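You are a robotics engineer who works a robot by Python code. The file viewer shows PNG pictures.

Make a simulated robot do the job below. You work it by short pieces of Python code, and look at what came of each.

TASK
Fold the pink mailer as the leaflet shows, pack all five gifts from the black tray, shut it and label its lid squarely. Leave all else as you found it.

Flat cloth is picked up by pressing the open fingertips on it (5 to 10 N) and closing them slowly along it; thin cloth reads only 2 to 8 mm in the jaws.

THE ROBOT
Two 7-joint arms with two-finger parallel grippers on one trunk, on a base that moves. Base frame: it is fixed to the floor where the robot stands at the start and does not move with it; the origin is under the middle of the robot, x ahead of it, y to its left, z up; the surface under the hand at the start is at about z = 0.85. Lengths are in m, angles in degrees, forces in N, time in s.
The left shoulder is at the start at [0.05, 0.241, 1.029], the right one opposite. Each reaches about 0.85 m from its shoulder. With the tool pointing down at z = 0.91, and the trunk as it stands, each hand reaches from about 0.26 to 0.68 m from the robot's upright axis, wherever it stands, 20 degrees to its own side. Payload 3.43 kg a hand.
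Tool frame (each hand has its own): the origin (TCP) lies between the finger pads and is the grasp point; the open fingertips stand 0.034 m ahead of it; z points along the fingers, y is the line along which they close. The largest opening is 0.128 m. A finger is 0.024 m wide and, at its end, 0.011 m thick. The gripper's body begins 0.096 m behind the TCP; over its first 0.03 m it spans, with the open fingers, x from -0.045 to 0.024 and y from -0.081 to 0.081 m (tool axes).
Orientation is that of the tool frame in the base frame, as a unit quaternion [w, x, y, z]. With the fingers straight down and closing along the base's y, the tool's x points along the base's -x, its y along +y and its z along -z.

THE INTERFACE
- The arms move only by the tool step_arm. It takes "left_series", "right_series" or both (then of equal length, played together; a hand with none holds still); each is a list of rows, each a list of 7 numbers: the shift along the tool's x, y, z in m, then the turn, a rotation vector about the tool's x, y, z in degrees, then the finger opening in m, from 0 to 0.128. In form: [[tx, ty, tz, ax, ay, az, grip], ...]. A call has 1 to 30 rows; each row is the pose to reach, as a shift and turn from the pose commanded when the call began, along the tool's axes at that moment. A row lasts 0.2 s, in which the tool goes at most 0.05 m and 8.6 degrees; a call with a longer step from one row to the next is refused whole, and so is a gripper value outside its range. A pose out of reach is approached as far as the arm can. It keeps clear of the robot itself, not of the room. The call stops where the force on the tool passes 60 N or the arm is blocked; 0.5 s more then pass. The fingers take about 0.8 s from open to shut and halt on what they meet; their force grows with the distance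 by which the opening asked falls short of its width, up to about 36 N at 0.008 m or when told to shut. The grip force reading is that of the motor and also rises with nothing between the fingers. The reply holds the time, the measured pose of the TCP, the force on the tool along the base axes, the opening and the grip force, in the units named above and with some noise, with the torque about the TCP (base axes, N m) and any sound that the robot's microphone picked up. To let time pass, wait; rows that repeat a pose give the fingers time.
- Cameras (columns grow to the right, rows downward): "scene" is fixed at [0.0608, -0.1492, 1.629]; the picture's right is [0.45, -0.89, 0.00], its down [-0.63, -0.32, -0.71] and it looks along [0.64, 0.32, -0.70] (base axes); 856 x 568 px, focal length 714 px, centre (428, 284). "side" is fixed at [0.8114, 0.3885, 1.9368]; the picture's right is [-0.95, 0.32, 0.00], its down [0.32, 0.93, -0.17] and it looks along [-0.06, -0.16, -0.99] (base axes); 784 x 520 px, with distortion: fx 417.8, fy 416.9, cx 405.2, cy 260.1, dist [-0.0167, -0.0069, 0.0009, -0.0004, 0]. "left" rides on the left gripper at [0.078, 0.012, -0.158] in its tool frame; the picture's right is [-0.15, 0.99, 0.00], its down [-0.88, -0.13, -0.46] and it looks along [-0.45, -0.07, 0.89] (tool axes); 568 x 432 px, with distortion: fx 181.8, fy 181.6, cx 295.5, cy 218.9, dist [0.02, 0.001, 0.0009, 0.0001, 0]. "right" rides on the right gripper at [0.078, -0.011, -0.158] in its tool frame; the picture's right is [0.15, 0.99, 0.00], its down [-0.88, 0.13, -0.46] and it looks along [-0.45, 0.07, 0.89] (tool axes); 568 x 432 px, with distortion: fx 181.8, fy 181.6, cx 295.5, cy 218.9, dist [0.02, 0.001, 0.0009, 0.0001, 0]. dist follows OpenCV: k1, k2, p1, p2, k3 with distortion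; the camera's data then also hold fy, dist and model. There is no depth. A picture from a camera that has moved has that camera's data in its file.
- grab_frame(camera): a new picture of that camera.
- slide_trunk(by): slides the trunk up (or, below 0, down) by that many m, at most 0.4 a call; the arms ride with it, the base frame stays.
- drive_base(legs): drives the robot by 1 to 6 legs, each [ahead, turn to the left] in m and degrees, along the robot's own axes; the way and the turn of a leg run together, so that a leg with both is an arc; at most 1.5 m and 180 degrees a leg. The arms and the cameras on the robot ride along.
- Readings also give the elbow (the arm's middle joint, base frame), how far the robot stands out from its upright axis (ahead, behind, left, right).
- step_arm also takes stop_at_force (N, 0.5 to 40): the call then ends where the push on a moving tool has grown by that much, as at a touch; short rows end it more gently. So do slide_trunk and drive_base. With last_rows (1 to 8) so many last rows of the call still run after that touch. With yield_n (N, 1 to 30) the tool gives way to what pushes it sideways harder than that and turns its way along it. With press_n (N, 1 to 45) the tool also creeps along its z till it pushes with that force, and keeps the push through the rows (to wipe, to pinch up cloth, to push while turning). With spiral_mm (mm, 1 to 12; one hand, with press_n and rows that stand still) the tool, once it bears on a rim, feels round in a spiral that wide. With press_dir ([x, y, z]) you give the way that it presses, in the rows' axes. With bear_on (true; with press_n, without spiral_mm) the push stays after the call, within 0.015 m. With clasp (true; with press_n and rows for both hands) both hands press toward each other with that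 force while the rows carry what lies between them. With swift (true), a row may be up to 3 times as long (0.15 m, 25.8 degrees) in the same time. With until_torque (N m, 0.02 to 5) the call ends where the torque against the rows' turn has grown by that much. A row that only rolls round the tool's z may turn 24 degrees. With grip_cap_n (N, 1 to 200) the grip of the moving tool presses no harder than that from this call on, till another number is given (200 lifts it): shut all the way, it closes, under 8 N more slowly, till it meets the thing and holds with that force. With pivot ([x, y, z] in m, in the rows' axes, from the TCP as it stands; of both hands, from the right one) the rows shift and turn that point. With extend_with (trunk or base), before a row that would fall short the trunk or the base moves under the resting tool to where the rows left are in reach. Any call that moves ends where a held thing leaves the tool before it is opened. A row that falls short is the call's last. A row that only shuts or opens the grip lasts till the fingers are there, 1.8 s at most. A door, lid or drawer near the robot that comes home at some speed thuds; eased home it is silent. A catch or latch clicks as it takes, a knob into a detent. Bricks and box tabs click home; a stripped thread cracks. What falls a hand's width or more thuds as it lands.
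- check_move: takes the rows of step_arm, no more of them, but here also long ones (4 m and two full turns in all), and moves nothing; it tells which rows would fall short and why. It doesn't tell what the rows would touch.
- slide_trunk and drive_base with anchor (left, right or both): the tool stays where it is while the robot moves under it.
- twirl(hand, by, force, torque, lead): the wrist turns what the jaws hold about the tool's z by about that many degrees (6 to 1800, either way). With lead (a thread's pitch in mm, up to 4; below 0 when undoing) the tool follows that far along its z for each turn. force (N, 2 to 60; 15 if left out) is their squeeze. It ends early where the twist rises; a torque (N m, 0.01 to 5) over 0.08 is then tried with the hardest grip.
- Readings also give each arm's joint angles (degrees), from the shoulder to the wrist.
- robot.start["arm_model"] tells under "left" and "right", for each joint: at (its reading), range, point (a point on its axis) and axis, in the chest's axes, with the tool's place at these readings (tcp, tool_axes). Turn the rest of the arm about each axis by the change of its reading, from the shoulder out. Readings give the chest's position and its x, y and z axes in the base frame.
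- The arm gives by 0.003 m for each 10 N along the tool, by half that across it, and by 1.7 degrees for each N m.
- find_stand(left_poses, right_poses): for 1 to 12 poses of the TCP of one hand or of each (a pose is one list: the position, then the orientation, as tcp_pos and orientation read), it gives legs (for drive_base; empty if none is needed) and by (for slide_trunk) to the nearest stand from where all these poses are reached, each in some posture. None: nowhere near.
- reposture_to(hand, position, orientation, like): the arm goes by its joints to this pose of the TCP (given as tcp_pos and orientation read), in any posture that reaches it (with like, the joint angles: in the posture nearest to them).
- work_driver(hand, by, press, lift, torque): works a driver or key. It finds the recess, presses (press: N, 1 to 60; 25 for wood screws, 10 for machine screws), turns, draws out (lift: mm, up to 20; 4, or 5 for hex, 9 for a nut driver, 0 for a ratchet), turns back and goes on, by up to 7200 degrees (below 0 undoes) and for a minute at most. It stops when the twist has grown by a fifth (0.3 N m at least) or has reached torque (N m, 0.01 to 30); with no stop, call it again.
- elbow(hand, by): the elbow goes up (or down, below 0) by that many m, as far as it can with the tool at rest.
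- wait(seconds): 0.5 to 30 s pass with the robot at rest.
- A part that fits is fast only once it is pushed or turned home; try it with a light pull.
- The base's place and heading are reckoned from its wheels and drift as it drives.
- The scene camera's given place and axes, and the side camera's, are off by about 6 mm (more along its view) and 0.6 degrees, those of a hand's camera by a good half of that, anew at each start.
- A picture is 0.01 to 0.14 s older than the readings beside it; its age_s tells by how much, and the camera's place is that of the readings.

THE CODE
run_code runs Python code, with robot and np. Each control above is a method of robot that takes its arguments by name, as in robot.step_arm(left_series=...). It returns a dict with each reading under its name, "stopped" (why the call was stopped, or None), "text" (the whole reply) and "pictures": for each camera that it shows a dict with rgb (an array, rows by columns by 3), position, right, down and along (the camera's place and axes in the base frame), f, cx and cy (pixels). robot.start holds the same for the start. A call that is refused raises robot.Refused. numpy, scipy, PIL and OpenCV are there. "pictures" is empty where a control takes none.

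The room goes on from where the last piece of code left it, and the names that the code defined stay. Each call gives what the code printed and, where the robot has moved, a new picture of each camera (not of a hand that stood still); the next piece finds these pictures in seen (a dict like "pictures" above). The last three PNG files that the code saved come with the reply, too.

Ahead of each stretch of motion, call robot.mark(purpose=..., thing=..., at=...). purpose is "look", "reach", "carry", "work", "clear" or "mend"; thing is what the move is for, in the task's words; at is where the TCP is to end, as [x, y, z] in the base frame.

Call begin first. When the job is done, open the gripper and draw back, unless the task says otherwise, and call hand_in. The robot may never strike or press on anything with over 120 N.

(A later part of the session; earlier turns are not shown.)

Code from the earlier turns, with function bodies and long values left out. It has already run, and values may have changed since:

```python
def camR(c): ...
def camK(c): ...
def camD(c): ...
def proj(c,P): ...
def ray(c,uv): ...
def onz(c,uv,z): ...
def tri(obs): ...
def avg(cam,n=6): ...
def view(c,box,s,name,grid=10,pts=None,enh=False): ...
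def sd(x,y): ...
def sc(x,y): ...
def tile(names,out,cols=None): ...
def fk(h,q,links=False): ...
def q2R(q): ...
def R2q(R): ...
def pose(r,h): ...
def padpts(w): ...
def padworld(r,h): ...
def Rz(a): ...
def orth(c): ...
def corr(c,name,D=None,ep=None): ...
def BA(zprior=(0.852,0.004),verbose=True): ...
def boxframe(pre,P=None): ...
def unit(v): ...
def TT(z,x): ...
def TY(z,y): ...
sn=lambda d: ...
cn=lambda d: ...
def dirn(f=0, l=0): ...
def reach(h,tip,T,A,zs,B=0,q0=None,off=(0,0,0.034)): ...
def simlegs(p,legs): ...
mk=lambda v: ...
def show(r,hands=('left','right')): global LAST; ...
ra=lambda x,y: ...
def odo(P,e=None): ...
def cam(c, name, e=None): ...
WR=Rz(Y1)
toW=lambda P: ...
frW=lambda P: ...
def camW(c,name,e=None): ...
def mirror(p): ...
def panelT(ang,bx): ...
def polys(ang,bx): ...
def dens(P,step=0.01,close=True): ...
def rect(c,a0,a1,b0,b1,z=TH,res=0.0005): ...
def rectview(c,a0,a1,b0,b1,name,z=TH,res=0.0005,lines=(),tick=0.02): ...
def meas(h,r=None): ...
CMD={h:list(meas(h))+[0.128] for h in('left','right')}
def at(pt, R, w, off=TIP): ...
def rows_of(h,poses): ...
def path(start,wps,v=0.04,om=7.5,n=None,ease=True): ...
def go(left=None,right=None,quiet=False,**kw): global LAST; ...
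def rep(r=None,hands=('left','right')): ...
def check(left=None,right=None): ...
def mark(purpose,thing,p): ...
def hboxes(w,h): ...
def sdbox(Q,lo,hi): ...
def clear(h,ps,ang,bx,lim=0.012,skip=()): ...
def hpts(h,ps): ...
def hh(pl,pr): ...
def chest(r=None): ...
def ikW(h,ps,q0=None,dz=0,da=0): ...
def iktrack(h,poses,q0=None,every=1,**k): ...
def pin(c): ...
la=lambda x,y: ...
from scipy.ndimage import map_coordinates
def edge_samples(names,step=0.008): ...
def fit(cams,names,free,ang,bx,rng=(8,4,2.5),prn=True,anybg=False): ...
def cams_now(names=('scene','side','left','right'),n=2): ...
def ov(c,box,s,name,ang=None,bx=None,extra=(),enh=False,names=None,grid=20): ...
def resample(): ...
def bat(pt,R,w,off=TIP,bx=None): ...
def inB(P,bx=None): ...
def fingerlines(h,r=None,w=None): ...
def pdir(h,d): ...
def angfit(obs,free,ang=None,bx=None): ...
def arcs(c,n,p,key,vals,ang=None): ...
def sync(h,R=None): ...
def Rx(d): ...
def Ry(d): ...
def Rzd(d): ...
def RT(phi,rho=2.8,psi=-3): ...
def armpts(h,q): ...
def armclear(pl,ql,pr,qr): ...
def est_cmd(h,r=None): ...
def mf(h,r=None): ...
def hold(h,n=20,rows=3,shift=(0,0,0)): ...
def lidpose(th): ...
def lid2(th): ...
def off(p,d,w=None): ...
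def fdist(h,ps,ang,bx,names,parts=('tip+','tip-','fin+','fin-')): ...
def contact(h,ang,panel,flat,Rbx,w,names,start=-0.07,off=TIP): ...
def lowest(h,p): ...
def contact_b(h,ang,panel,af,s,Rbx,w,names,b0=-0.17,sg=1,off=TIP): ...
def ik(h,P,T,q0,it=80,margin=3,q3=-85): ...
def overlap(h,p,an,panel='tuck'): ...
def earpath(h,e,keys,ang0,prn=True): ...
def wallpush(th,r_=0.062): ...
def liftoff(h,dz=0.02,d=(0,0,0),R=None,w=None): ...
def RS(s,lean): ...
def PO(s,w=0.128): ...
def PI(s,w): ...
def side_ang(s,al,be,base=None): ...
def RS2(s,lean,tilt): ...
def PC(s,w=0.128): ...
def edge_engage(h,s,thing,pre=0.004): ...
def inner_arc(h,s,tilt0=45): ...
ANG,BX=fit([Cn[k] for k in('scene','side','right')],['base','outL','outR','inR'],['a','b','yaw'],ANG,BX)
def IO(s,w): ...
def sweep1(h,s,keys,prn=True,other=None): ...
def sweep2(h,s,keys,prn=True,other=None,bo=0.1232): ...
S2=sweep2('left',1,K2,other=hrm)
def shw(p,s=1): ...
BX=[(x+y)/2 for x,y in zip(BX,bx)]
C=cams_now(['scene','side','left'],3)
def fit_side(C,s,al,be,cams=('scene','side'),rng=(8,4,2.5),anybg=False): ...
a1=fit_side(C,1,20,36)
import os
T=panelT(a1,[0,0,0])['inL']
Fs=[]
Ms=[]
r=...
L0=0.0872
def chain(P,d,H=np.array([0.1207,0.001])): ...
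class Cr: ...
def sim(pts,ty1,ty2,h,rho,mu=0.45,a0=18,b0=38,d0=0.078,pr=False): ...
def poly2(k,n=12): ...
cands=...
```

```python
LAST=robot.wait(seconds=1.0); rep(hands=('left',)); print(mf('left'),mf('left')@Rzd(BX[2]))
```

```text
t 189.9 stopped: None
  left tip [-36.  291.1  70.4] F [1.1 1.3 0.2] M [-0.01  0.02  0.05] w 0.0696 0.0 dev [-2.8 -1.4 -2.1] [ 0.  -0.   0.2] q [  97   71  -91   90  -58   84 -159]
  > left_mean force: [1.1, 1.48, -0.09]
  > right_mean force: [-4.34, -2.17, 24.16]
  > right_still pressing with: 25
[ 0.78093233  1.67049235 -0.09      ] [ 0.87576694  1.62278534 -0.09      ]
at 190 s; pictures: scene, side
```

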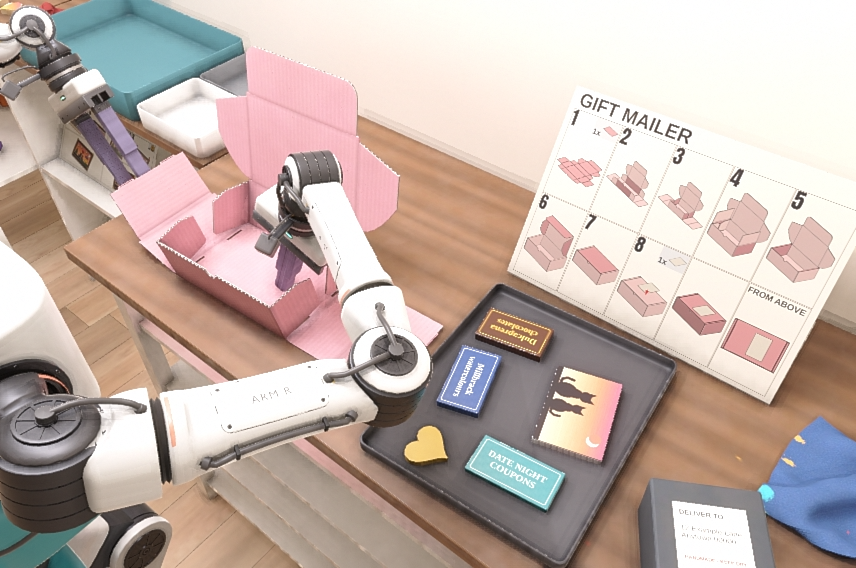

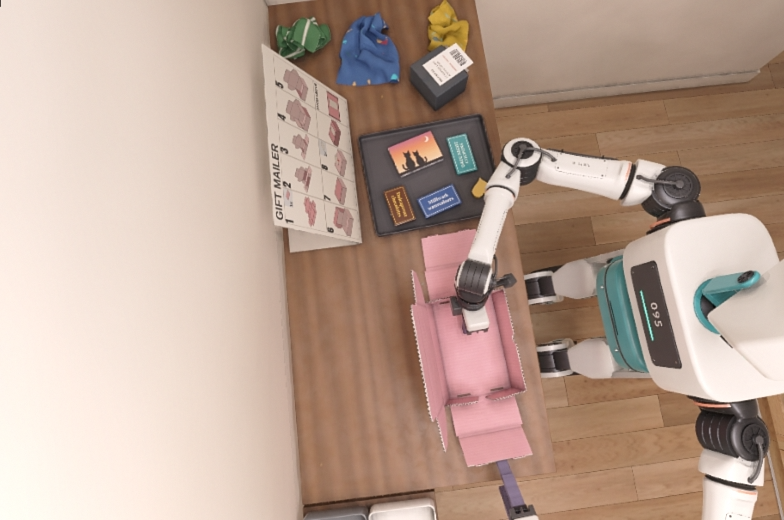

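```python
import itertools,warnings
warnings.filterwarnings('ignore')
cands={'r150':[(252,94),(225,110),(190,130),(152,144),(119,148),(91,145)],
 'mid':[(252,94),(225,104),(190,118),(152,130),(119,135),(91,132)],
 'late':[(252,94),(226,118),(188,130),(152,125),(119,122),(91,122)],
 'late2':[(252,94),(226,118),(190,126),(165,108),(125,115),(91,122)],
 'dive':[(252,94),(228,80),(195,88),(152,108),(119,115),(91,122)],
 'dive2':[(252,94),(232,98),(195,90),(152,108),(119,115),(91,122)]}
fam=list(itertools.product((10,25),(30,50),(.1,.3),(1.35,1.5)))
for k,c in cands.items():
    print(k)
    for f in fam:
        o=sim(poly2(c,6),*f); print('  ',f,[tuple(np.nan_to_num(np.round([x[0],x[1],x[2]*1e3])).astype(int).tolist()) for x in o[5::6]] ,'' if len(o)==30 else 'lost %d'%len(o))
```

```text
4), (75, 36, 64), (85, 38, 65)] 
   (10, 30, 0.1, 1.5) [(23, 49, 75), (36, 56, 75), (51, 56, 75), (61, 61, 80)] lost 26
   (10, 30, 0.3, 1.35) [(26, 43, 71), (38, 51, 71), (50, 58, 77)] lost 21
   (10, 30, 0.3, 1.5) [(22, 52, 77), (34, 58, 77)] lost 17
   (10, 50, 0.1, 1.35) [(32, 33, 66), (46, 37, 63), (61, 37, 63), (75, 36, 63), (86, 36, 63)] 
   (10, 50, 0.1, 1.5) [(28, 39, 69), (42, 45, 67), (57, 45, 67), (71, 44, 67), (82, 44, 67)] 
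   (10, 50, 0.3, 1.35) [(28, 41, 70), (40, 49, 70), (55, 49, 70), (62, 59, 78)] lost 26
   (10, 50, 0.3, 1.5) [(24, 47, 73), (37, 54, 73), (52, 55, 74)] lost 22
   (25, 30, 0.1, 1.35) [(23, 49, 75), (35, 56, 75), (51, 57, 76)] lost 23
   (25, 30, 0.1, 1.5) [(21, 53, 77)] lost 11
   (25, 30, 0.3, 1.35) [(23, 49, 75), (35, 56, 75), (46, 64, 82)] lost 19
   (25, 30, 0.3, 1.5) [(21, 52, 77), (34, 59, 77)] lost 15
   (25, 50, 0.1, 1.35) [(24, 48, 74), (36, 55, 74), (52, 55, 74), (65, 54, 74), (76, 54, 74)] 
   (25, 50, 0.1, 1.5) [(22, 51, 76), (34, 57, 76), (50, 57, 76), (64, 57, 76), (75, 57, 76)] 
   (25, 50, 0.3, 1.35) [(24, 48, 74), (36, 55, 74), (52, 55, 74), (64, 57, 76)] lost 27
   (25, 50, 0.3, 1.5) [(22, 51, 76), (34, 57, 76), (50, 58, 77)] lost 20
mid
   (10, 30, 0.1, 1.35) [(30, 33, 62), (46, 35, 51), (63, 37, 48), (79, 33, 48), (89, 37, 50)] 
   (10, 30, 0.1, 1.5) [(22, 49, 70), (30, 65, 70), (45, 69, 70), (59, 69, 72)] lost 28
   (10, 30, 0.3, 1.35) [(26, 41, 66), (33, 60, 66), (48, 64, 66), (0, 0, 84)] lost 24
   (10, 30, 0.3, 1.5) [(20, 54, 73), (28, 68, 73), (43, 72, 73)] lost 21
   (10, 50, 0.1, 1.35) [(31, 31, 61), (47, 33, 51), (63, 36, 48), (79, 32, 48), (89, 37, 50)] 
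   (10, 50, 0.1, 1.5) [(29, 37, 64), (43, 42, 54), (58, 48, 54), (73, 45, 54), (85, 45, 54)] 
   (10, 50, 0.3, 1.35) [(28, 39, 64), (37, 54, 61), (52, 59, 61), (67, 57, 61), (65, 77, 80)] 
   (10, 50, 0.3, 1.5) [(25, 45, 67), (33, 61, 66), (48, 65, 66), (52, 78, 81)] lost 25
   (25, 30, 0.1, 1.35) [(20, 53, 73), (28, 68, 73), (43, 72, 73)] lost 21
   (25, 30, 0.1, 1.5) [(17, 57, 76), (23, 74, 80)] lost 13
   (25, 30, 0.3, 1.35) [(21, 52, 72), (28, 67, 72), (44, 71, 72)] lost 23
   (25, 30, 0.3, 1.5) [(18, 56, 75), (26, 70, 75), (0, 0, 84)] lost 18
   (25, 50, 0.1, 1.35) [(24, 47, 69), (31, 63, 69), (46, 68, 69), (61, 66, 69), (73, 66, 69)] 
   (25, 50, 0.1, 1.5) [(21, 51, 71), (29, 66, 71), (44, 71, 71), (59, 69, 71), (71, 69, 71)] 
   (25, 50, 0.3, 1.35) [(24, 47, 69), (31, 63, 69), (46, 68, 69), (61, 66, 69), (0, 0, 84)] 
   (25, 50, 0.3, 1.5) [(21, 51, 71), (29, 66, 71), (44, 71, 71), (0, 0, 84)] lost 24
late
   (10, 30, 0.1, 1.35) [(31, 35, 74), (38, 54, 72), (41, 77, 72), (52, 84, 72), (0, 0, 84)] 
   (10, 30, 0.1, 1.5) [(28, 42, 78), (33, 61, 78), (37, 81, 78)] lost 22
   (10, 30, 0.3, 1.35) [(29, 39, 76), (35, 59, 76), (38, 80, 76), (0, 0, 84)] lost 24
   (10, 30, 0.3, 1.5) [(28, 42, 78), (33, 61, 78), (37, 82, 78)] lost 21
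   (10, 50, 0.1, 1.35) [(32, 35, 74), (45, 39, 63), (63, 36, 43), (79, 37, 36), (89, 43, 42)] 
   (10, 50, 0.1, 1.5) [(29, 40, 77), (39, 51, 70), (42, 75, 70), (53, 83, 70), (68, 79, 70)] 
   (10, 50, 0.3, 1.35) [(30, 38, 76), (35, 58, 76), (38, 80, 76), (50, 87, 76)] lost 27
   (10, 50, 0.3, 1.5) [(28, 42, 78), (33, 61, 78), (37, 82, 78), (0, 0, 84)] lost 24
   (25, 30, 0.1, 1.35) [(28, 41, 77), (34, 60, 77), (0, 0, 84)] lost 18
   (25, 30, 0.1, 1.5) [(27, 43, 78)] lost 11
   (25, 30, 0.3, 1.35) [(28, 41, 77), (34, 60, 77), (37, 81, 77)] lost 22
   (25, 30, 0.3, 1.5) [(27, 43, 78), (33, 61, 78), (0, 0, 84)] lost 18
   (25, 50, 0.1, 1.35) [(28, 41, 77), (34, 60, 77), (37, 81, 77), (49, 88, 77), (0, 0, 84)] 
   (25, 50, 0.1, 1.5) [(27, 43, 78), (33, 61, 78), (37, 82, 78)] lost 21
   (25, 50, 0.3, 1.35) [(28, 41, 77), (34, 60, 77), (37, 81, 77), (49, 88, 77)] lost 26
   (25, 50, 0.3, 1.5) [(27, 43, 78), (33, 61, 78), (37, 82, 78)] lost 22
late2
   (10, 30, 0.1, 1.35) [(31, 35, 74), (37, 53, 68), (30, 87, 67), (49, 88, 67)] lost 28
   (10, 30, 0.1, 1.5) [(28, 42, 78), (30, 64, 78), (23, 93, 78)] lost 22
   (10, 30, 0.3, 1.35) [(29, 39, 76), (31, 62, 76), (24, 92, 76), (40, 97, 82)] lost 25
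   (10, 30, 0.3, 1.5) [(28, 42, 78), (30, 64, 78), (23, 93, 78)] lost 23
   (10, 50, 0.1, 1.35) [(32, 35, 74), (45, 37, 60), (62, 23, 27), (83, 19, 24), (89, 43, 42)] 
   (10, 50, 0.1, 1.5) [(29, 40, 77), (40, 49, 66), (34, 82, 62), (53, 84, 62), (68, 79, 71)] 
   (10, 50, 0.3, 1.35) [(30, 38, 76), (32, 61, 75), (25, 91, 75), (44, 93, 75)] lost 27
   (10, 50, 0.3, 1.5) [(28, 42, 78), (30, 64, 78), (23, 93, 78), (0, 0, 84)] lost 24
   (25, 30, 0.1, 1.35) [(28, 41, 77), (31, 64, 77), (23, 93, 77)] lost 21
   (25, 30, 0.1, 1.5) [(27, 43, 78), (0, 0, 84)] lost 12
   (25, 30, 0.3, 1.35) [(28, 41, 77), (31, 64, 77), (23, 93, 77)] lost 23
   (25, 30, 0.3, 1.5) [(27, 43, 78), (30, 64, 78), (23, 93, 78)] lost 21
   (25, 50, 0.1, 1.35) [(28, 41, 77), (31, 63, 77), (23, 93, 77)] lost 23
   (25, 50, 0.1, 1.5) [(27, 43, 78), (30, 64, 78), (23, 93, 78)] lost 21
   (25, 50, 0.3, 1.35) [(28, 41, 77), (31, 63, 77), (23, 93, 77), (43, 95, 77)] lost 26
   (25, 50, 0.3, 1.5) [(27, 43, 78), (30, 64, 78), (23, 93, 78)] lost 22
dive
   (10, 30, 0.1, 1.35) [(26, 28, 46), (44, 23, 25), (69, 20, 22), (85, 23, 25), (89, 44, 42)] 
   (10, 30, 0.1, 1.5) [(25, 31, 47), (43, 25, 26), (69, 22, 22), (85, 25, 25), (89, 45, 43)] 
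   (10, 30, 0.3, 1.35) [(25, 30, 47), (42, 30, 26), (67, 28, 23), (82, 33, 27), (78, 65, 56)] 
   (10, 30, 0.3, 1.5) [(24, 33, 48), (35, 52, 34), (57, 59, 34), (68, 68, 44), (60, 88, 82)] 
   (10, 50, 0.1, 1.35) [(28, 24, 45), (45, 18, 25), (70, 17, 21), (86, 19, 24), (89, 43, 42)] 
   (10, 50, 0.1, 1.5) [(26, 28, 46), (44, 21, 25), (70, 18, 22), (86, 21, 25), (89, 43, 42)] 
   (10, 50, 0.3, 1.35) [(26, 28, 46), (43, 27, 26), (68, 25, 22), (83, 32, 27), (87, 49, 45)] 
   (10, 50, 0.3, 1.5) [(24, 33, 47), (41, 33, 27), (64, 40, 26), (81, 36, 28), (78, 66, 57)] 
   (25, 30, 0.1, 1.35) [(23, 35, 48), (26, 69, 45), (49, 73, 45), (67, 69, 45), (63, 85, 78)] 
   (25, 30, 0.1, 1.5) [(22, 39, 50), (23, 74, 50), (44, 80, 52)] lost 23
   (25, 30, 0.3, 1.35) [(23, 35, 48), (26, 69, 45), (49, 73, 45), (66, 72, 47), (0, 0, 84)] 
   (25, 30, 0.3, 1.5) [(22, 38, 50), (23, 73, 50), (46, 78, 50), (43, 97, 81)] lost 25
   (25, 50, 0.1, 1.35) [(24, 34, 48), (44, 24, 25), (70, 18, 22), (86, 21, 24), (89, 43, 42)] 
   (25, 50, 0.1, 1.5) [(22, 38, 49), (26, 69, 45), (49, 73, 45), (67, 69, 45), (77, 66, 57)] 
   (25, 50, 0.3, 1.35) [(24, 34, 48), (42, 30, 27), (68, 25, 22), (84, 29, 26), (88, 46, 43)] 
   (25, 50, 0.3, 1.5) [(22, 38, 49), (26, 69, 45), (49, 73, 45), (67, 69, 45), (0, 0, 84)] 
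dive2
   (10, 30, 0.1, 1.35) [(27, 32, 63), (44, 24, 27), (69, 20, 22), (85, 23, 25), (89, 44, 42)] 
   (10, 30, 0.1, 1.5) [(25, 36, 64), (43, 26, 27), (69, 22, 22), (85, 25, 25), (89, 45, 43)] 
   (10, 30, 0.3, 1.35) [(26, 36, 64), (42, 31, 28), (65, 35, 24), (82, 33, 27), (78, 65, 56)] 
   (10, 30, 0.3, 1.5) [(20, 46, 69), (15, 83, 63), (37, 88, 63)] lost 23
   (10, 50, 0.1, 1.35) [(28, 30, 62), (45, 19, 26), (70, 17, 21), (86, 19, 24), (89, 43, 42)] 
   (10, 50, 0.1, 1.5) [(26, 36, 64), (44, 22, 27), (70, 18, 22), (86, 21, 25), (89, 43, 42)] 
   (10, 50, 0.3, 1.35) [(26, 35, 64), (43, 29, 28), (66, 33, 24), (83, 32, 27), (87, 49, 45)] 
   (10, 50, 0.3, 1.5) [(23, 40, 66), (40, 37, 30), (61, 50, 29), (80, 42, 29), (77, 67, 58)] 
   (25, 30, 0.1, 1.35) [(20, 47, 70), (11, 88, 69), (0, 0, 84)] lost 18
   (25, 30, 0.1, 1.5) [(16, 53, 74), (9, 90, 72)] lost 17
   (25, 30, 0.3, 1.35) [(21, 45, 69), (15, 84, 64), (36, 89, 64), (0, 0, 84)] lost 24
   (25, 30, 0.3, 1.5) [(18, 50, 72), (12, 87, 68), (28, 96, 76)] lost 20
   (25, 50, 0.1, 1.35) [(23, 41, 67), (19, 78, 57), (41, 84, 57), (59, 81, 57), (71, 76, 67)] 
   (25, 50, 0.1, 1.5) [(21, 45, 69), (16, 83, 62), (37, 88, 62), (46, 95, 77)] lost 25
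   (25, 50, 0.3, 1.35) [(23, 41, 67), (23, 73, 52), (45, 79, 52), (63, 76, 52), (65, 83, 75)] 
   (25, 50, 0.3, 1.5) [(21, 45, 69), (16, 82, 61), (38, 87, 61), (0, 0, 84)] lost 24
at 190 s; pictures: none, as the robot has not moved
```

```python
def cr_pose(s,corner,lean,w): return bat((0,s*corner[0]/1e3,corner[1]/1e3),RS(s,lean),w,IO(s,w))
def cradle(h,s,al,r,lean,w,gap=0.0015):
    pt=(0,s*(0.1207+r*cn(al)+gap*sn(al)),0.001+r*sn(al)-gap*cn(al)); return bat(pt,RS(s,lean),w,PO(s,w))
def beta_of(h,s,p,al):
    n='inL' if s>0 else 'inR'; part=('tip-','fin-') if s>0 else ('tip+','fin+')
    for be in np.arange(178,0,-1.):
        if fdist(h,p,side_ang(s,al,be),BX,[n],parts=part)<0: break
    c=inB(p[0]+p[1]@IO(s,p[2])); hg=np.array([0.1207+0.087*cn(al),0.001+0.087*sn(al)])
    return be,round(1e3*np.linalg.norm([s*c[1]-hg[0],c[2]-hg[1]])-3.7)
SA=[cr_pose(1,(226,102),50,0.066),cr_pose(1,(197,112),66,0.06),cr_pose(1,(171,117),70,0.056)]
KC=[(55,0.076,62,0.056),(72,0.072,48,0.06),(84,0.067,38,0.065),(90,0.063,33,0.069)]
SB=[cradle('left',1,*k) for k in KC]
q=LAST['left_joint angles']; hrm_=tuple(CMD['right'])
for i,p in enumerate(SA+SB+S2[:2]):
    q,er,eo,el=ikW('left',p,q); al=([25,30,38]+[k[0] for k in KC]+[90,90])[i]
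    print(i,(inB(p[0]+p[1]@IO(1,p[2]))[1:]*1e3).round(),(inB(p[0]+p[1]@PO(1,p[2]))[1:]*1e3).round(),'beta,d',beta_of('left',1,p,al),'ik',round(er*1e3),round(eo),q.round(),el.round(2),'low',lowest('left',p),hh(p,hrm_))
print({k:[j['range'] for j in v['joints']] if 'joints' in v else v.keys() for k,v in robot.start['arm_model'].items() if k in('left',)})
```

```text
0 [226. 102.] [275.  44.] beta,d (np.float64(44.0), 66) ik 0 0 [  80.   72.  -80.   86.  -44.   79. -169.] [-0.34  0.51  0.24] low 35 237
1 [197. 112.] [225.  48.] beta,d (np.float64(59.0), 64) ik 0 6 [  59.   69.  -61.   85.  -35.   76. -169.] [-0.34  0.5   0.2 ] low 38 207
2 [171. 117.] [194.  55.] beta,d (np.float64(69.0), 61) ik 0 6 [  55.   67.  -58.   87.  -34.   72. -169.] [-0.34  0.5   0.18] low 45 181
3 [135. 121.] [166.  62.] beta,d (np.float64(75.0), 57) ik 0 0 [  75.   67.  -78.   94.  -36.   65. -167.] [-0.32  0.5   0.22] low 53 144
4 [ 98. 121.] [144.  69.] beta,d (np.float64(75.0), 59) ik 0 0 [  88.   62.  -84.   99.  -51.   65. -148.] [-0.29  0.48  0.25] low 61 107
5 [ 70. 114.] [129.  67.] beta,d (np.float64(75.0), 61) ik 0 0 [  92.   55.  -85.  100.  -61.   69. -136.] [-0.26  0.46  0.26] low 61 82
6 [ 56. 107.] [122.  64.] beta,d (np.float64(78.0), 64) ik 0 0 [  94.   51.  -85.  100.  -65.   72. -131.] [-0.24  0.45  0.27] low 58 72
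7 [51. 98.] [124.  56.] beta,d (np.float64(85.0), 66) ik 0 0 [  94.   49.  -85.  100.  -68.   73. -128.] [-0.24  0.44  0.27] low 51 69
8 [51. 81.] [124.  45.] beta,d (np.float64(101.0), 67) ik 0 0 [  93.   47.  -85.  100.  -72.   75. -125.] [-0.23  0.43  0.27] low 40 72
{'left': dict_keys(['at', 'range', 'point', 'axis', 'slides', 'tcp', 'tool_axes'])}
at 190 s; pictures: none, as the robot has not moved
```

```python
print(robot.start['arm_model']['left']['range'])
for tilt in(-15,0,15,30):
    q=LAST['left_joint angles']; print('tilt',tilt)
    for corner,lean,w in[((226,102),50,.066),((197,112),64,.06),((171,117),68,.056),((135,121),62,.056),((98,121),48,.06)]:
        p=bat((0,corner[0]/1e3,corner[1]/1e3),RS2(1,lean,tilt),w,IO(1,w)); q,er,eo,el=ikW('left',p,q); print('  ',round(er*1e3),round(eo),q.round(),el.round(2))
```

```text
[[-66.0, 170.0], [-23.0, 147.0], [-147.0, 147.0], [2.0, 144.0], [-164.0, 164.0], [-115.0, 115.0], [-172.0, 172.0]]
tilt -15
   0 2 [  78.   57.  -73.   66.  -47.  100. -169.] [-0.27  0.47  0.22]
   0 5 [  65.   55.  -60.   65.  -41.   98. -169.] [-0.27  0.46  0.18]
   0 4 [  63.   53.  -59.   68.  -39.   95. -169.] [-0.27  0.46  0.17]
   0 0 [  75.   54.  -74.   74.  -36.   87. -169.] [-0.26  0.46  0.21]
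   0 0 [  86.   50.  -82.   79.  -44.   84. -156.] [-0.24  0.45  0.24]
tilt 0
   0 0 [  80.   72.  -80.   86.  -44.   79. -169.] [-0.34  0.51  0.24]
   0 5 [  62.   70.  -64.   85.  -36.   75. -169.] [-0.34  0.5   0.2 ]
   0 5 [  59.   68.  -62.   88.  -34.   72. -169.] [-0.34  0.5   0.19]
   0 0 [  75.   67.  -78.   94.  -36.   65. -167.] [-0.32  0.5   0.22]
   0 0 [  88.   62.  -84.   99.  -51.   66. -149.] [-0.29  0.48  0.25]
tilt 15
   0 0 [  81.   84.  -83.  103.  -47.   58. -166.] [-0.4   0.52  0.25]
   0 8 [  63.   83.  -71.  103.  -31.   52. -169.] [-0.4   0.52  0.23]
   0 8 [  56.   80.  -65.  105.  -30.   48. -169.] [-0.39  0.52  0.22]
   0 0 [  75.   78.  -81.  111.  -40.   43. -163.] [-0.37  0.52  0.23]
   0 0 [  87.   71.  -85.  116.  -65.   48. -135.] [-0.34  0.51  0.25]
tilt 30
   0 0 [  79.   94.  -86.  119.  -55.   36. -160.] [-0.46  0.53  0.26]
   0 11 [  78.   92.  -93.  118.  -30.   28. -169.] [-0.45  0.53  0.25]
   0 14 [  65.   90.  -82.  121.  -24.   23. -169.] [-0.43  0.53  0.25]
   0 0 [  73.   86.  -85.  126.  -58.   21. -148.] [-0.41  0.53  0.24]
   0 0 [  84.   77.  -85.  131.  -96.   36. -109.] [-0.37  0.52  0.25]
at 190 s; pictures: none, as the robot has not moved
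```

```python
def rollp(p,deg):  # roll about tool z through TCP
    return (p[0],p[1]@Rzd(deg),p[2])
SA=[rollp(cr_pose(1,(226,102),47,0.066),-7),rollp(cr_pose(1,(196,111),60,0.06),-14),rollp(cr_pose(1,(166,116),64,0.056),-15)]
KC=[(55,0.076,59,0.056),(72,0.072,48,0.06),(84,0.067,38,0.065),(90,0.063,33,0.069)]
SB=[rollp(cradle('left',1,*k),r) for k,r in zip(KC,(-10,-3,0,0))]
q=LAST['left_joint angles']
for i,p in enumerate(SA+SB):
    q,er,eo,el=ikW('left',p,q); al=([25,30,38]+[k[0] for k in KC]+[90,90])[i]
    print(i,(inB(p[0]+p[1]@IO(1,p[2]))*1e3).round(),(inB(p[0]+p[1]@PO(1,p[2]))*1e3).round(),'beta,d',beta_of('left',1,p,al),'ik',round(er*1e3),round(eo),q.round(),el.round(2),'low',lowest('left',p),hh(p,hrm_))
P2=path(CMD['left'],SA+SB,v=0.014,om=5,ease=False); print(len(P2))
check(left=P2)
```

```text
0 [  5. 226. 102.] [ -4. 278.  47.] beta,d (np.float64(44.0), 66) ik 0 0 [  84.   72.  -83.   87.  -46.   79. -160.] [-0.34  0.51  0.24] low 38 236
1 [ 10. 197. 110.] [ -7. 231.  51.] beta,d (np.float64(60.0), 62) ik 0 0 [  78.   71.  -82.   87.  -34.   73. -160.] [-0.34  0.51  0.23] low 39 205
2 [ 10. 167. 115.] [ -7. 195.  58.] beta,d (np.float64(74.0), 61) ik 0 0 [  76.   70.  -82.   90.  -31.   68. -159.] [-0.33  0.5   0.23] low 45 175
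3 [  7. 132. 118.] [ -5. 165.  63.] beta,d (np.float64(78.0), 57) ik 0 0 [  80.   67.  -83.   95.  -38.   64. -155.] [-0.32  0.5   0.23] low 52 140
4 [  2.  98. 121.] [ -2. 144.  69.] beta,d (np.float64(75.0), 59) ik 0 0 [  88.   62.  -84.   99.  -51.   65. -146.] [-0.29  0.48  0.25] low 60 107
5 [ -0.  70. 114.] [  0. 129.  67.] beta,d (np.float64(75.0), 61) ik 0 0 [  92.   55.  -85.  100.  -61.   69. -136.] [-0.26  0.46  0.26] low 61 82
6 [  0.  56. 107.] [  0. 122.  64.] beta,d (np.float64(78.0), 64) ik 0 0 [  94.   51.  -85.  100.  -65.   72. -131.] [-0.24  0.45  0.27] low 58 72
17
check: every row is in reach
at 190 s; pictures: scene, side
```

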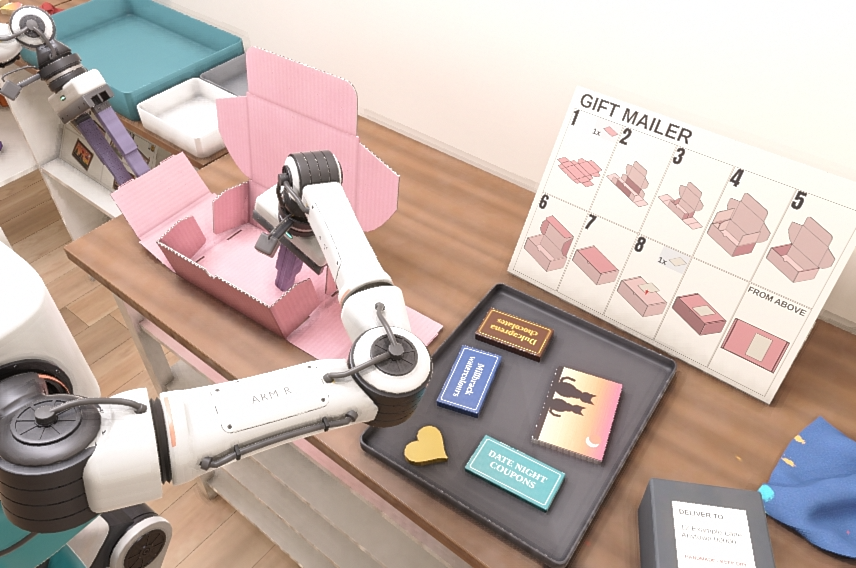

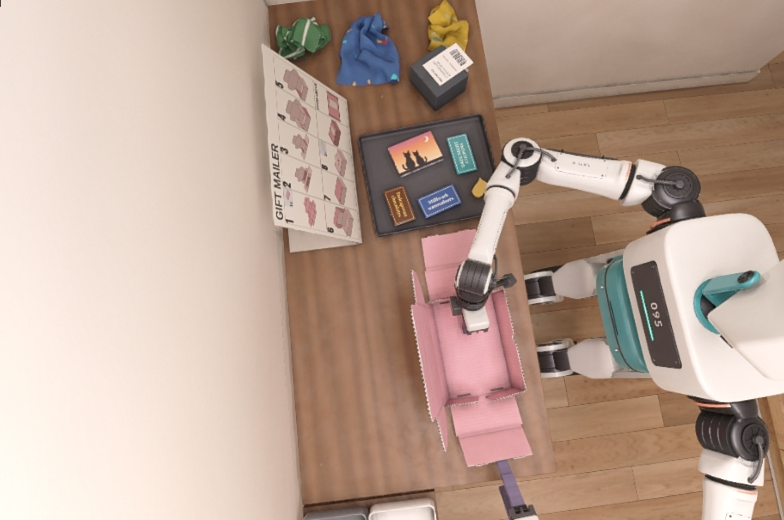

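```python
P2=path(CMD['left'],SA+SB[:2],v=0.014,om=4.5,ease=False)
mark('work','left side wall of the mailer',SB[1])
go(left=P2)
C=cams_now(['scene','side','left'],2)
a1=fit_side(C,1,72,70,anybg=True)
ov(C['scene'],(100,90,330,290),3.5,'a.png',ang=a1,extra=fingerlines('left'),names=['outL','topL','inL'])
ov(C['left'],(160,80,400,290),3,'b.png',ang=a1,extra=fingerlines('left'),names=['outL','topL','inL'])
tile(['a.png','b.png'],'d.png',2)
for f in 'ab': os.remove(f+'.png')
```

```text
t 193.3 stopped: None
  left tip [-25.3 125.5  92.1] F [1.5 0.5 2.6] M [-0.04 -0.04  0.08] w 0.0599 0.6 dev [-2.8 -0.5 -0.7] [-0.2 -0.1 -0.1] q [  93   62  -91   99  -48   63 -147]
  > right_still pressing with: 25
  > left joints allow a turn about the tool's z of: [30.0, -340.0]
fit {'outL': 70.38, 'inL': 44.03} n [24, 28] med res 0.36
alpha 70.37813052625346 beta 79.02974364384161
at 193 s; pictures: scene, left, side, d.png
```

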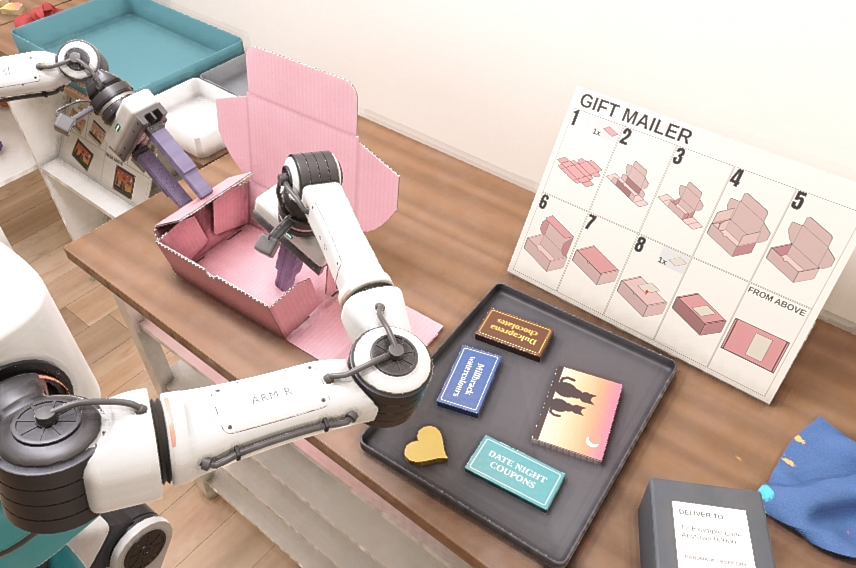

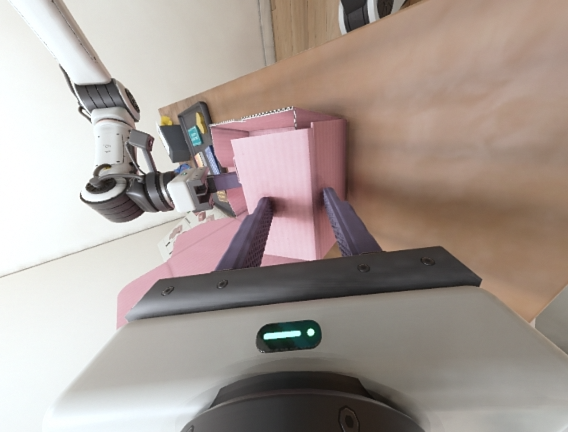

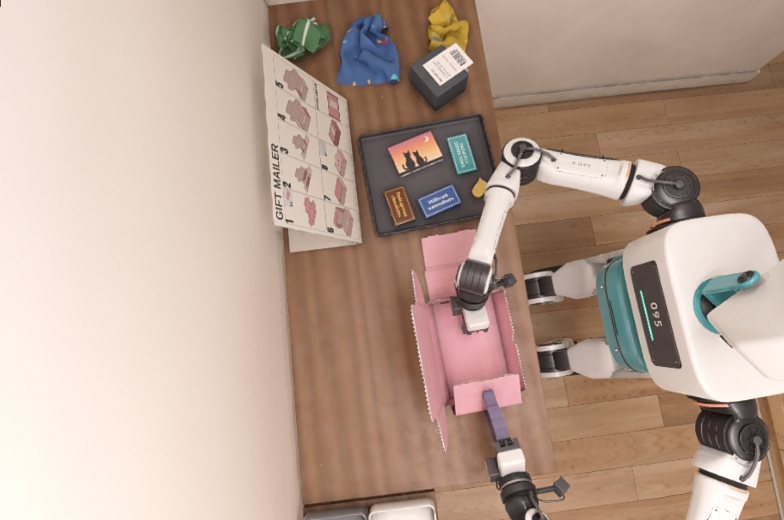

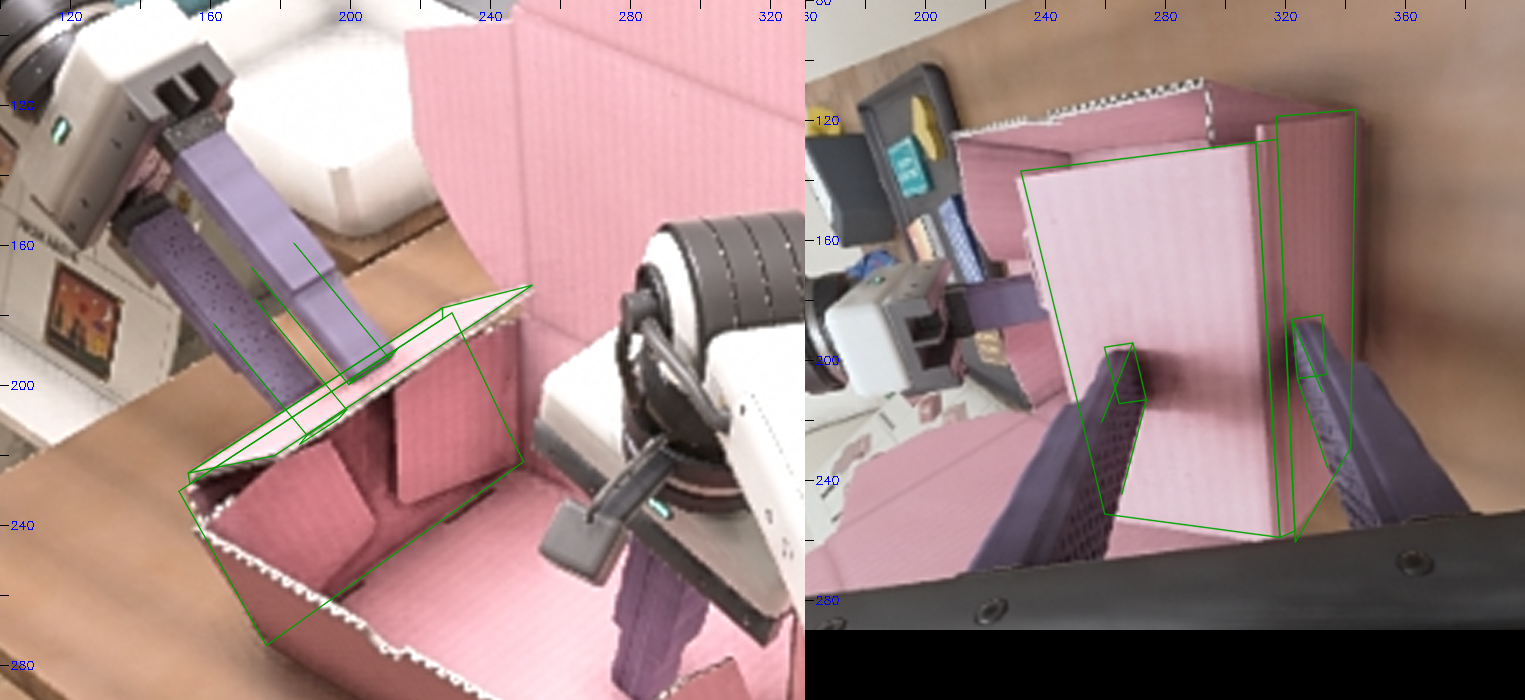

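```python
P3=path(CMD['left'],SB[2:]+S2[:6],v=0.01,om=4,ease=False); print(len(P3))
mark('work','left inner wall of the mailer',S2[5])
go(left=P3)
C=cams_now(['scene','side','left'],2)
a1=side_ang(1,90,162)
ov(C['scene'],(130,130,330,310),4,'a.png',ang=a1,extra=fingerlines('left'),names=['outL','topL','inL'])
ov(C['left'],(180,80,400,290),3.4,'b.png',ang=a1,extra=fingerlines('left'),names=['outL','topL','inL'])
tile(['a.png','b.png'],'d.png',2)
for f in 'ab': os.remove(f+'.png')
```

```text
12
t 196.3 stopped: stopped in row 12 (left hand): the force on the tool passed its limit at 62 N (the readings are from after the stop); the commanded pose is now the measured one
  left tip [-20.2  96.   69.7] F [-0.3  0.6  1.3] M [0.01 0.03 0.  ] w 0.0745 3.1 dev [0. 0. 0.] [0. 0. 0.] q [ 108   38 -101   98  -69   77 -121]
  > left joints allow a turn about the tool's z of: [50.0, -310.0]
  > stops so far: 1, the hardest at 62 N
  > stopped in row 12 (left hand): the force on the tool passed its limit at 62 N (the readings are from after the stop); the commanded pose is now the measured one
at 197 s; hardest force stop 62 N; pictures: scene, right, left, side, d.png
```

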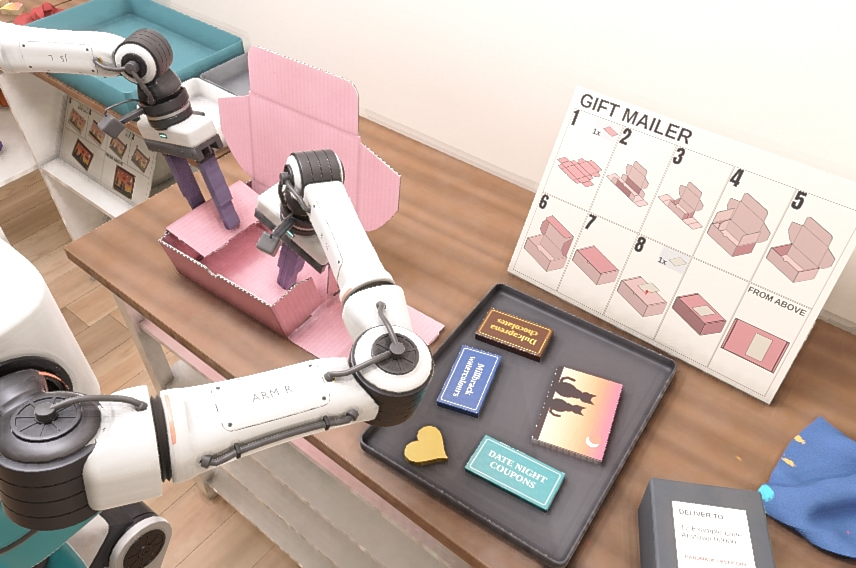

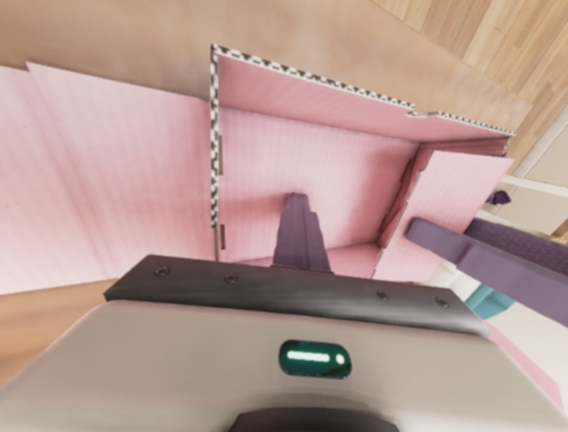

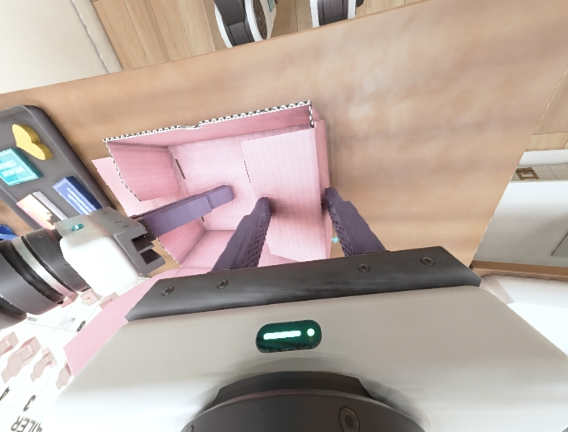

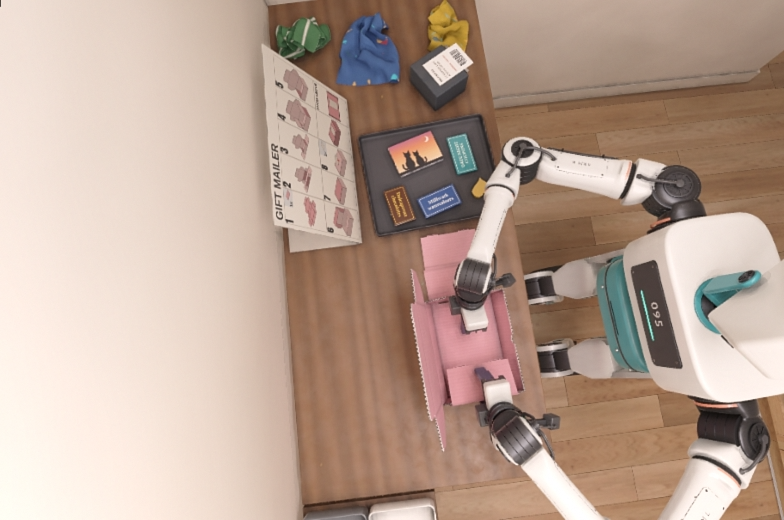

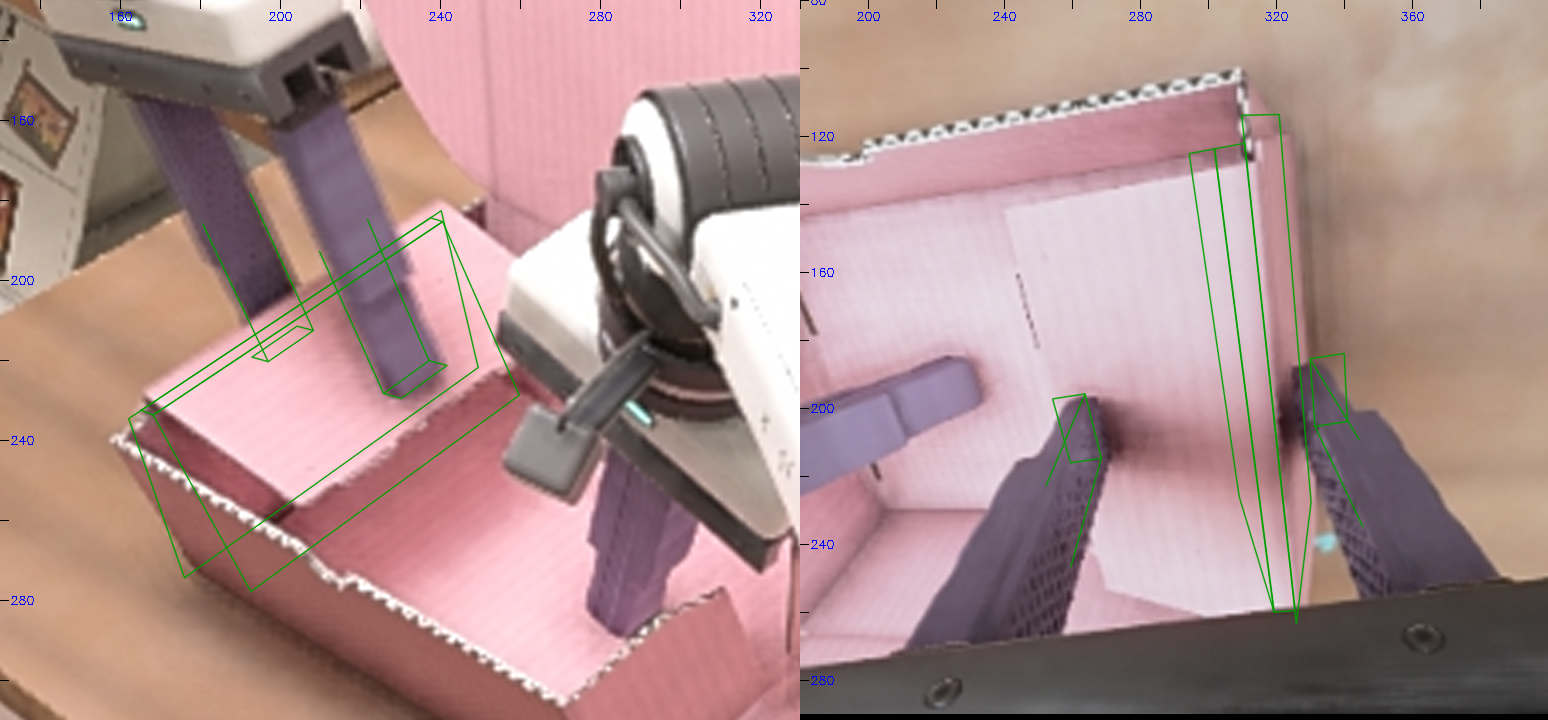

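```python
print(LAST['text'])
C=cams_now(['scene','side','left','right'],4)
an,bx=fit([C['scene'],C['side']],['outR','inR','front'],['a','b','yaw','front'],ANG,BX,rng=(6,4,2.5))
BX=bx; ANG['front']=an['front']
an2,_=fit([C['scene'],C['side']],['lid','tuck','wingL','wingR'],['back','lid'],ANG,BX,rng=(6,3),anybg=True)
a1=side_ang(1,88,95)
a1,_=fit([C['scene'],C['side'],C['right']],['outL','inL'],['outL','inL'],a1,BX,rng=(6,4,2.5),anybg=True)
view(C['right'],(340,100,540,300),5,'a.png',enh=2)
view(C['scene'],(140,160,280,290),7,'b.png',enh=2)
view(C['left'],(220,80,360,280),5,'c.png',enh=2)
```

```text
clock: 196.3
left_tcp_pos: [0.705, 0.5663, 0.9535]
left_orientation: [-0.003, 0.072, 0.99, -0.121]
left_force: [-0.2, 0.7, 1.3]
left_torque: [0.02, 0.03, 0.0]
left_width: 0.0745
left_finger_force: 3.1
left_joint angles: [108.3, 38.4, -100.7, 97.7, -69.2, 76.8, -121.1]
left_elbow: [0.5856, 0.8955, 1.1844]
right_tcp_pos: [0.6854, 0.413, 0.8876]
right_orientation: [0.022, 0.072, 0.978, 0.193]
right_force: [-1.7, -1.7, 9.3]
right_torque: [-0.01, 0.12, -0.09]
right_width: 0.0
right_finger_force: 26.1
right_joint angles: [76.8, 29.0, -72.2, 93.5, -90.6, 82.0, -119.9]
right_elbow: [0.4725, 0.1076, 1.0498]
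left joints allow a turn about the tool's z of: [50.0, -310.0]
trunk travel left (down, up): [-0.279, 0.122]
robot x, y, heading: [0.2224, 0.5335, -10.3]
stands out: [0.527, 0.28, 0.484, 0.443]
chest position: [0.2175, 0.5332, 1.1066]
chest axes: [[0.9839, -0.1785, 0.0013], [0.1785, 0.9839, 0.0009], [-0.0015, -0.0006, 1.0]]
stops so far: 1, the hardest at 62 N
stopped in row 12 (left hand): the force on the tool passed its limit at 62 N (the readings are from after the stop); the commanded pose is now the measured one
fit {'a': -12.01, 'b': 1.15, 'yaw': 2.76, 'front': 81.06} n [32, 38] med res 0.33
fit {'back': 79.56, 'lid': 0.65} n [79, 63] med res 0.56
fit {'outL': 84.21, 'inL': 60.63} n [23, 24, 27] med res 0.48
at 197 s; pictures: a.png, b.png, c.png
```

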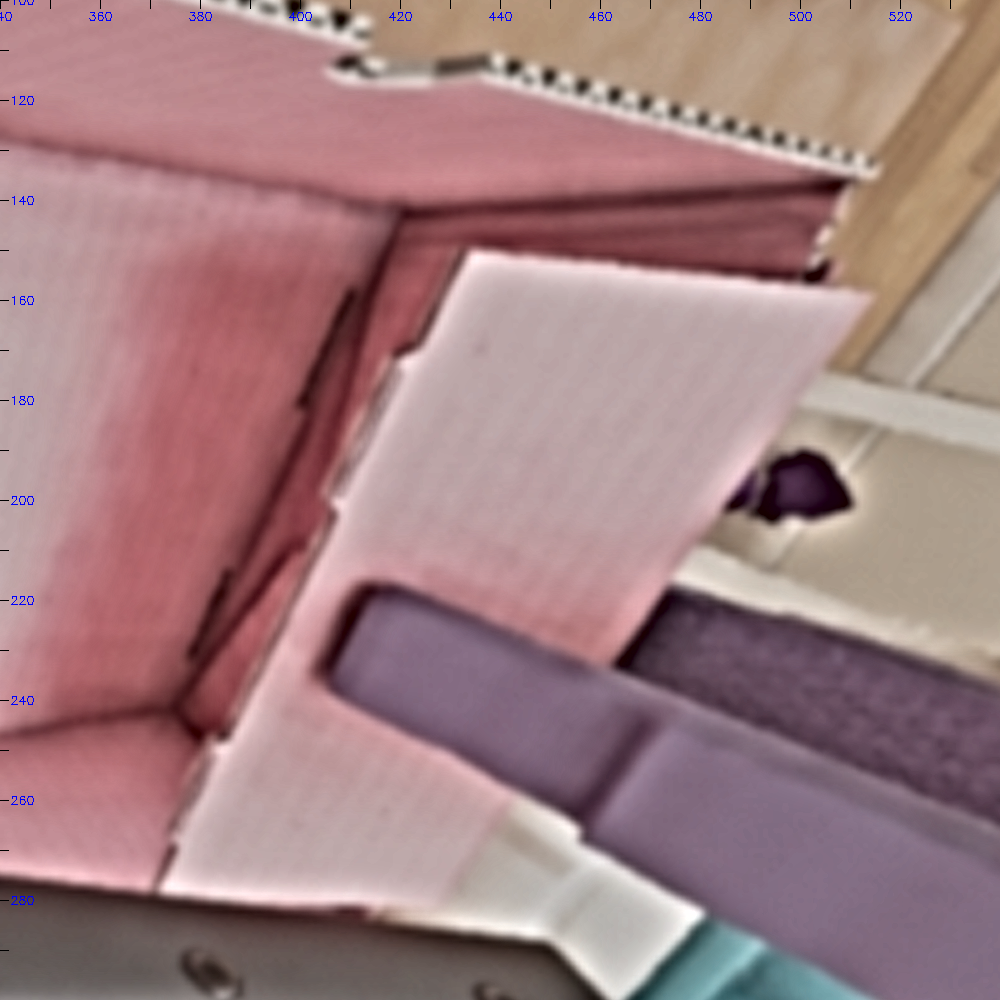

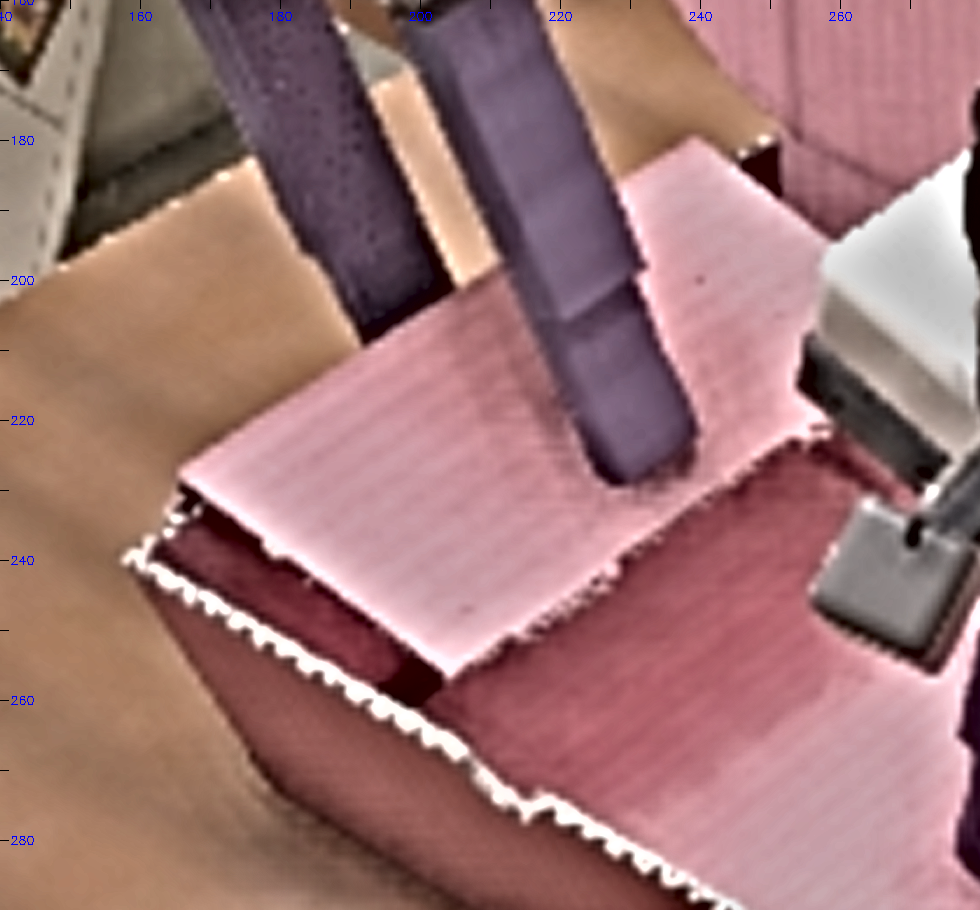

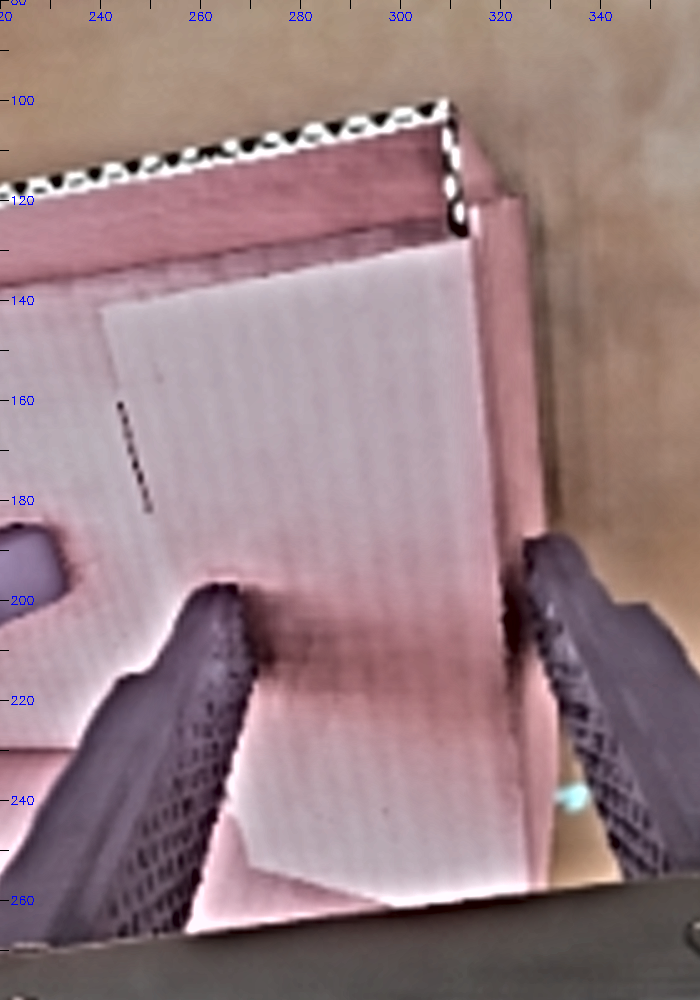

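```python
ANG.update(back=79.5,lid=0.7)
a1=side_ang(1,84.2,108)
for h in('left','right'):
    P,R=meas(h); print(h,'PO',(inB(P+R@PO(1,LAST[h+'_width']))*1e3).round(1),'PI',(inB(P+R@PI(1,LAST[h+'_width']))*1e3).round(1),np.degrees(np.arctan2(-R[1,2],-R[2,2])).round(1))
cr=avg('right',8); cr=camW(cr,'right')
# profile across right flap in box frame
def prof(c,bs,as_,z=0.0024):
    Rb=Rzd(BX[2]); o=[]
    for b in bs:
        Q=np.c_[as_,np.full(len(as_),b),np.full(len(as_),z)]@Rb.T+[BX[0],BX[1],0]; u=proj(c,Q)
        o.append(map_coordinates(c['rgb'][...,1].astype(float),[u[:,1],u[:,0]],order=1).mean())
    return np.array(o)
import matplotlib; matplotlib.use('Agg'); import matplotlib.pyplot as plt
```

```text
left PO [ -3.9 131.3  60.8] PI [-3.4 59.  78.6] 13.8
right PO [  0.4 -38.2   5.4] PI [  0.4 -38.2   5.4] -22.4
Traceback (most recent call last):
  File "code85", line 14, in <module>
    import matplotlib; matplotlib.use('Agg'); import matplotlib.pyplot as plt
    ^^^^^^^^^^^^^^^^^
ModuleNotFoundError: No module named 'matplotlib'
at 197 s; pictures: none, as the robot has not moved
```

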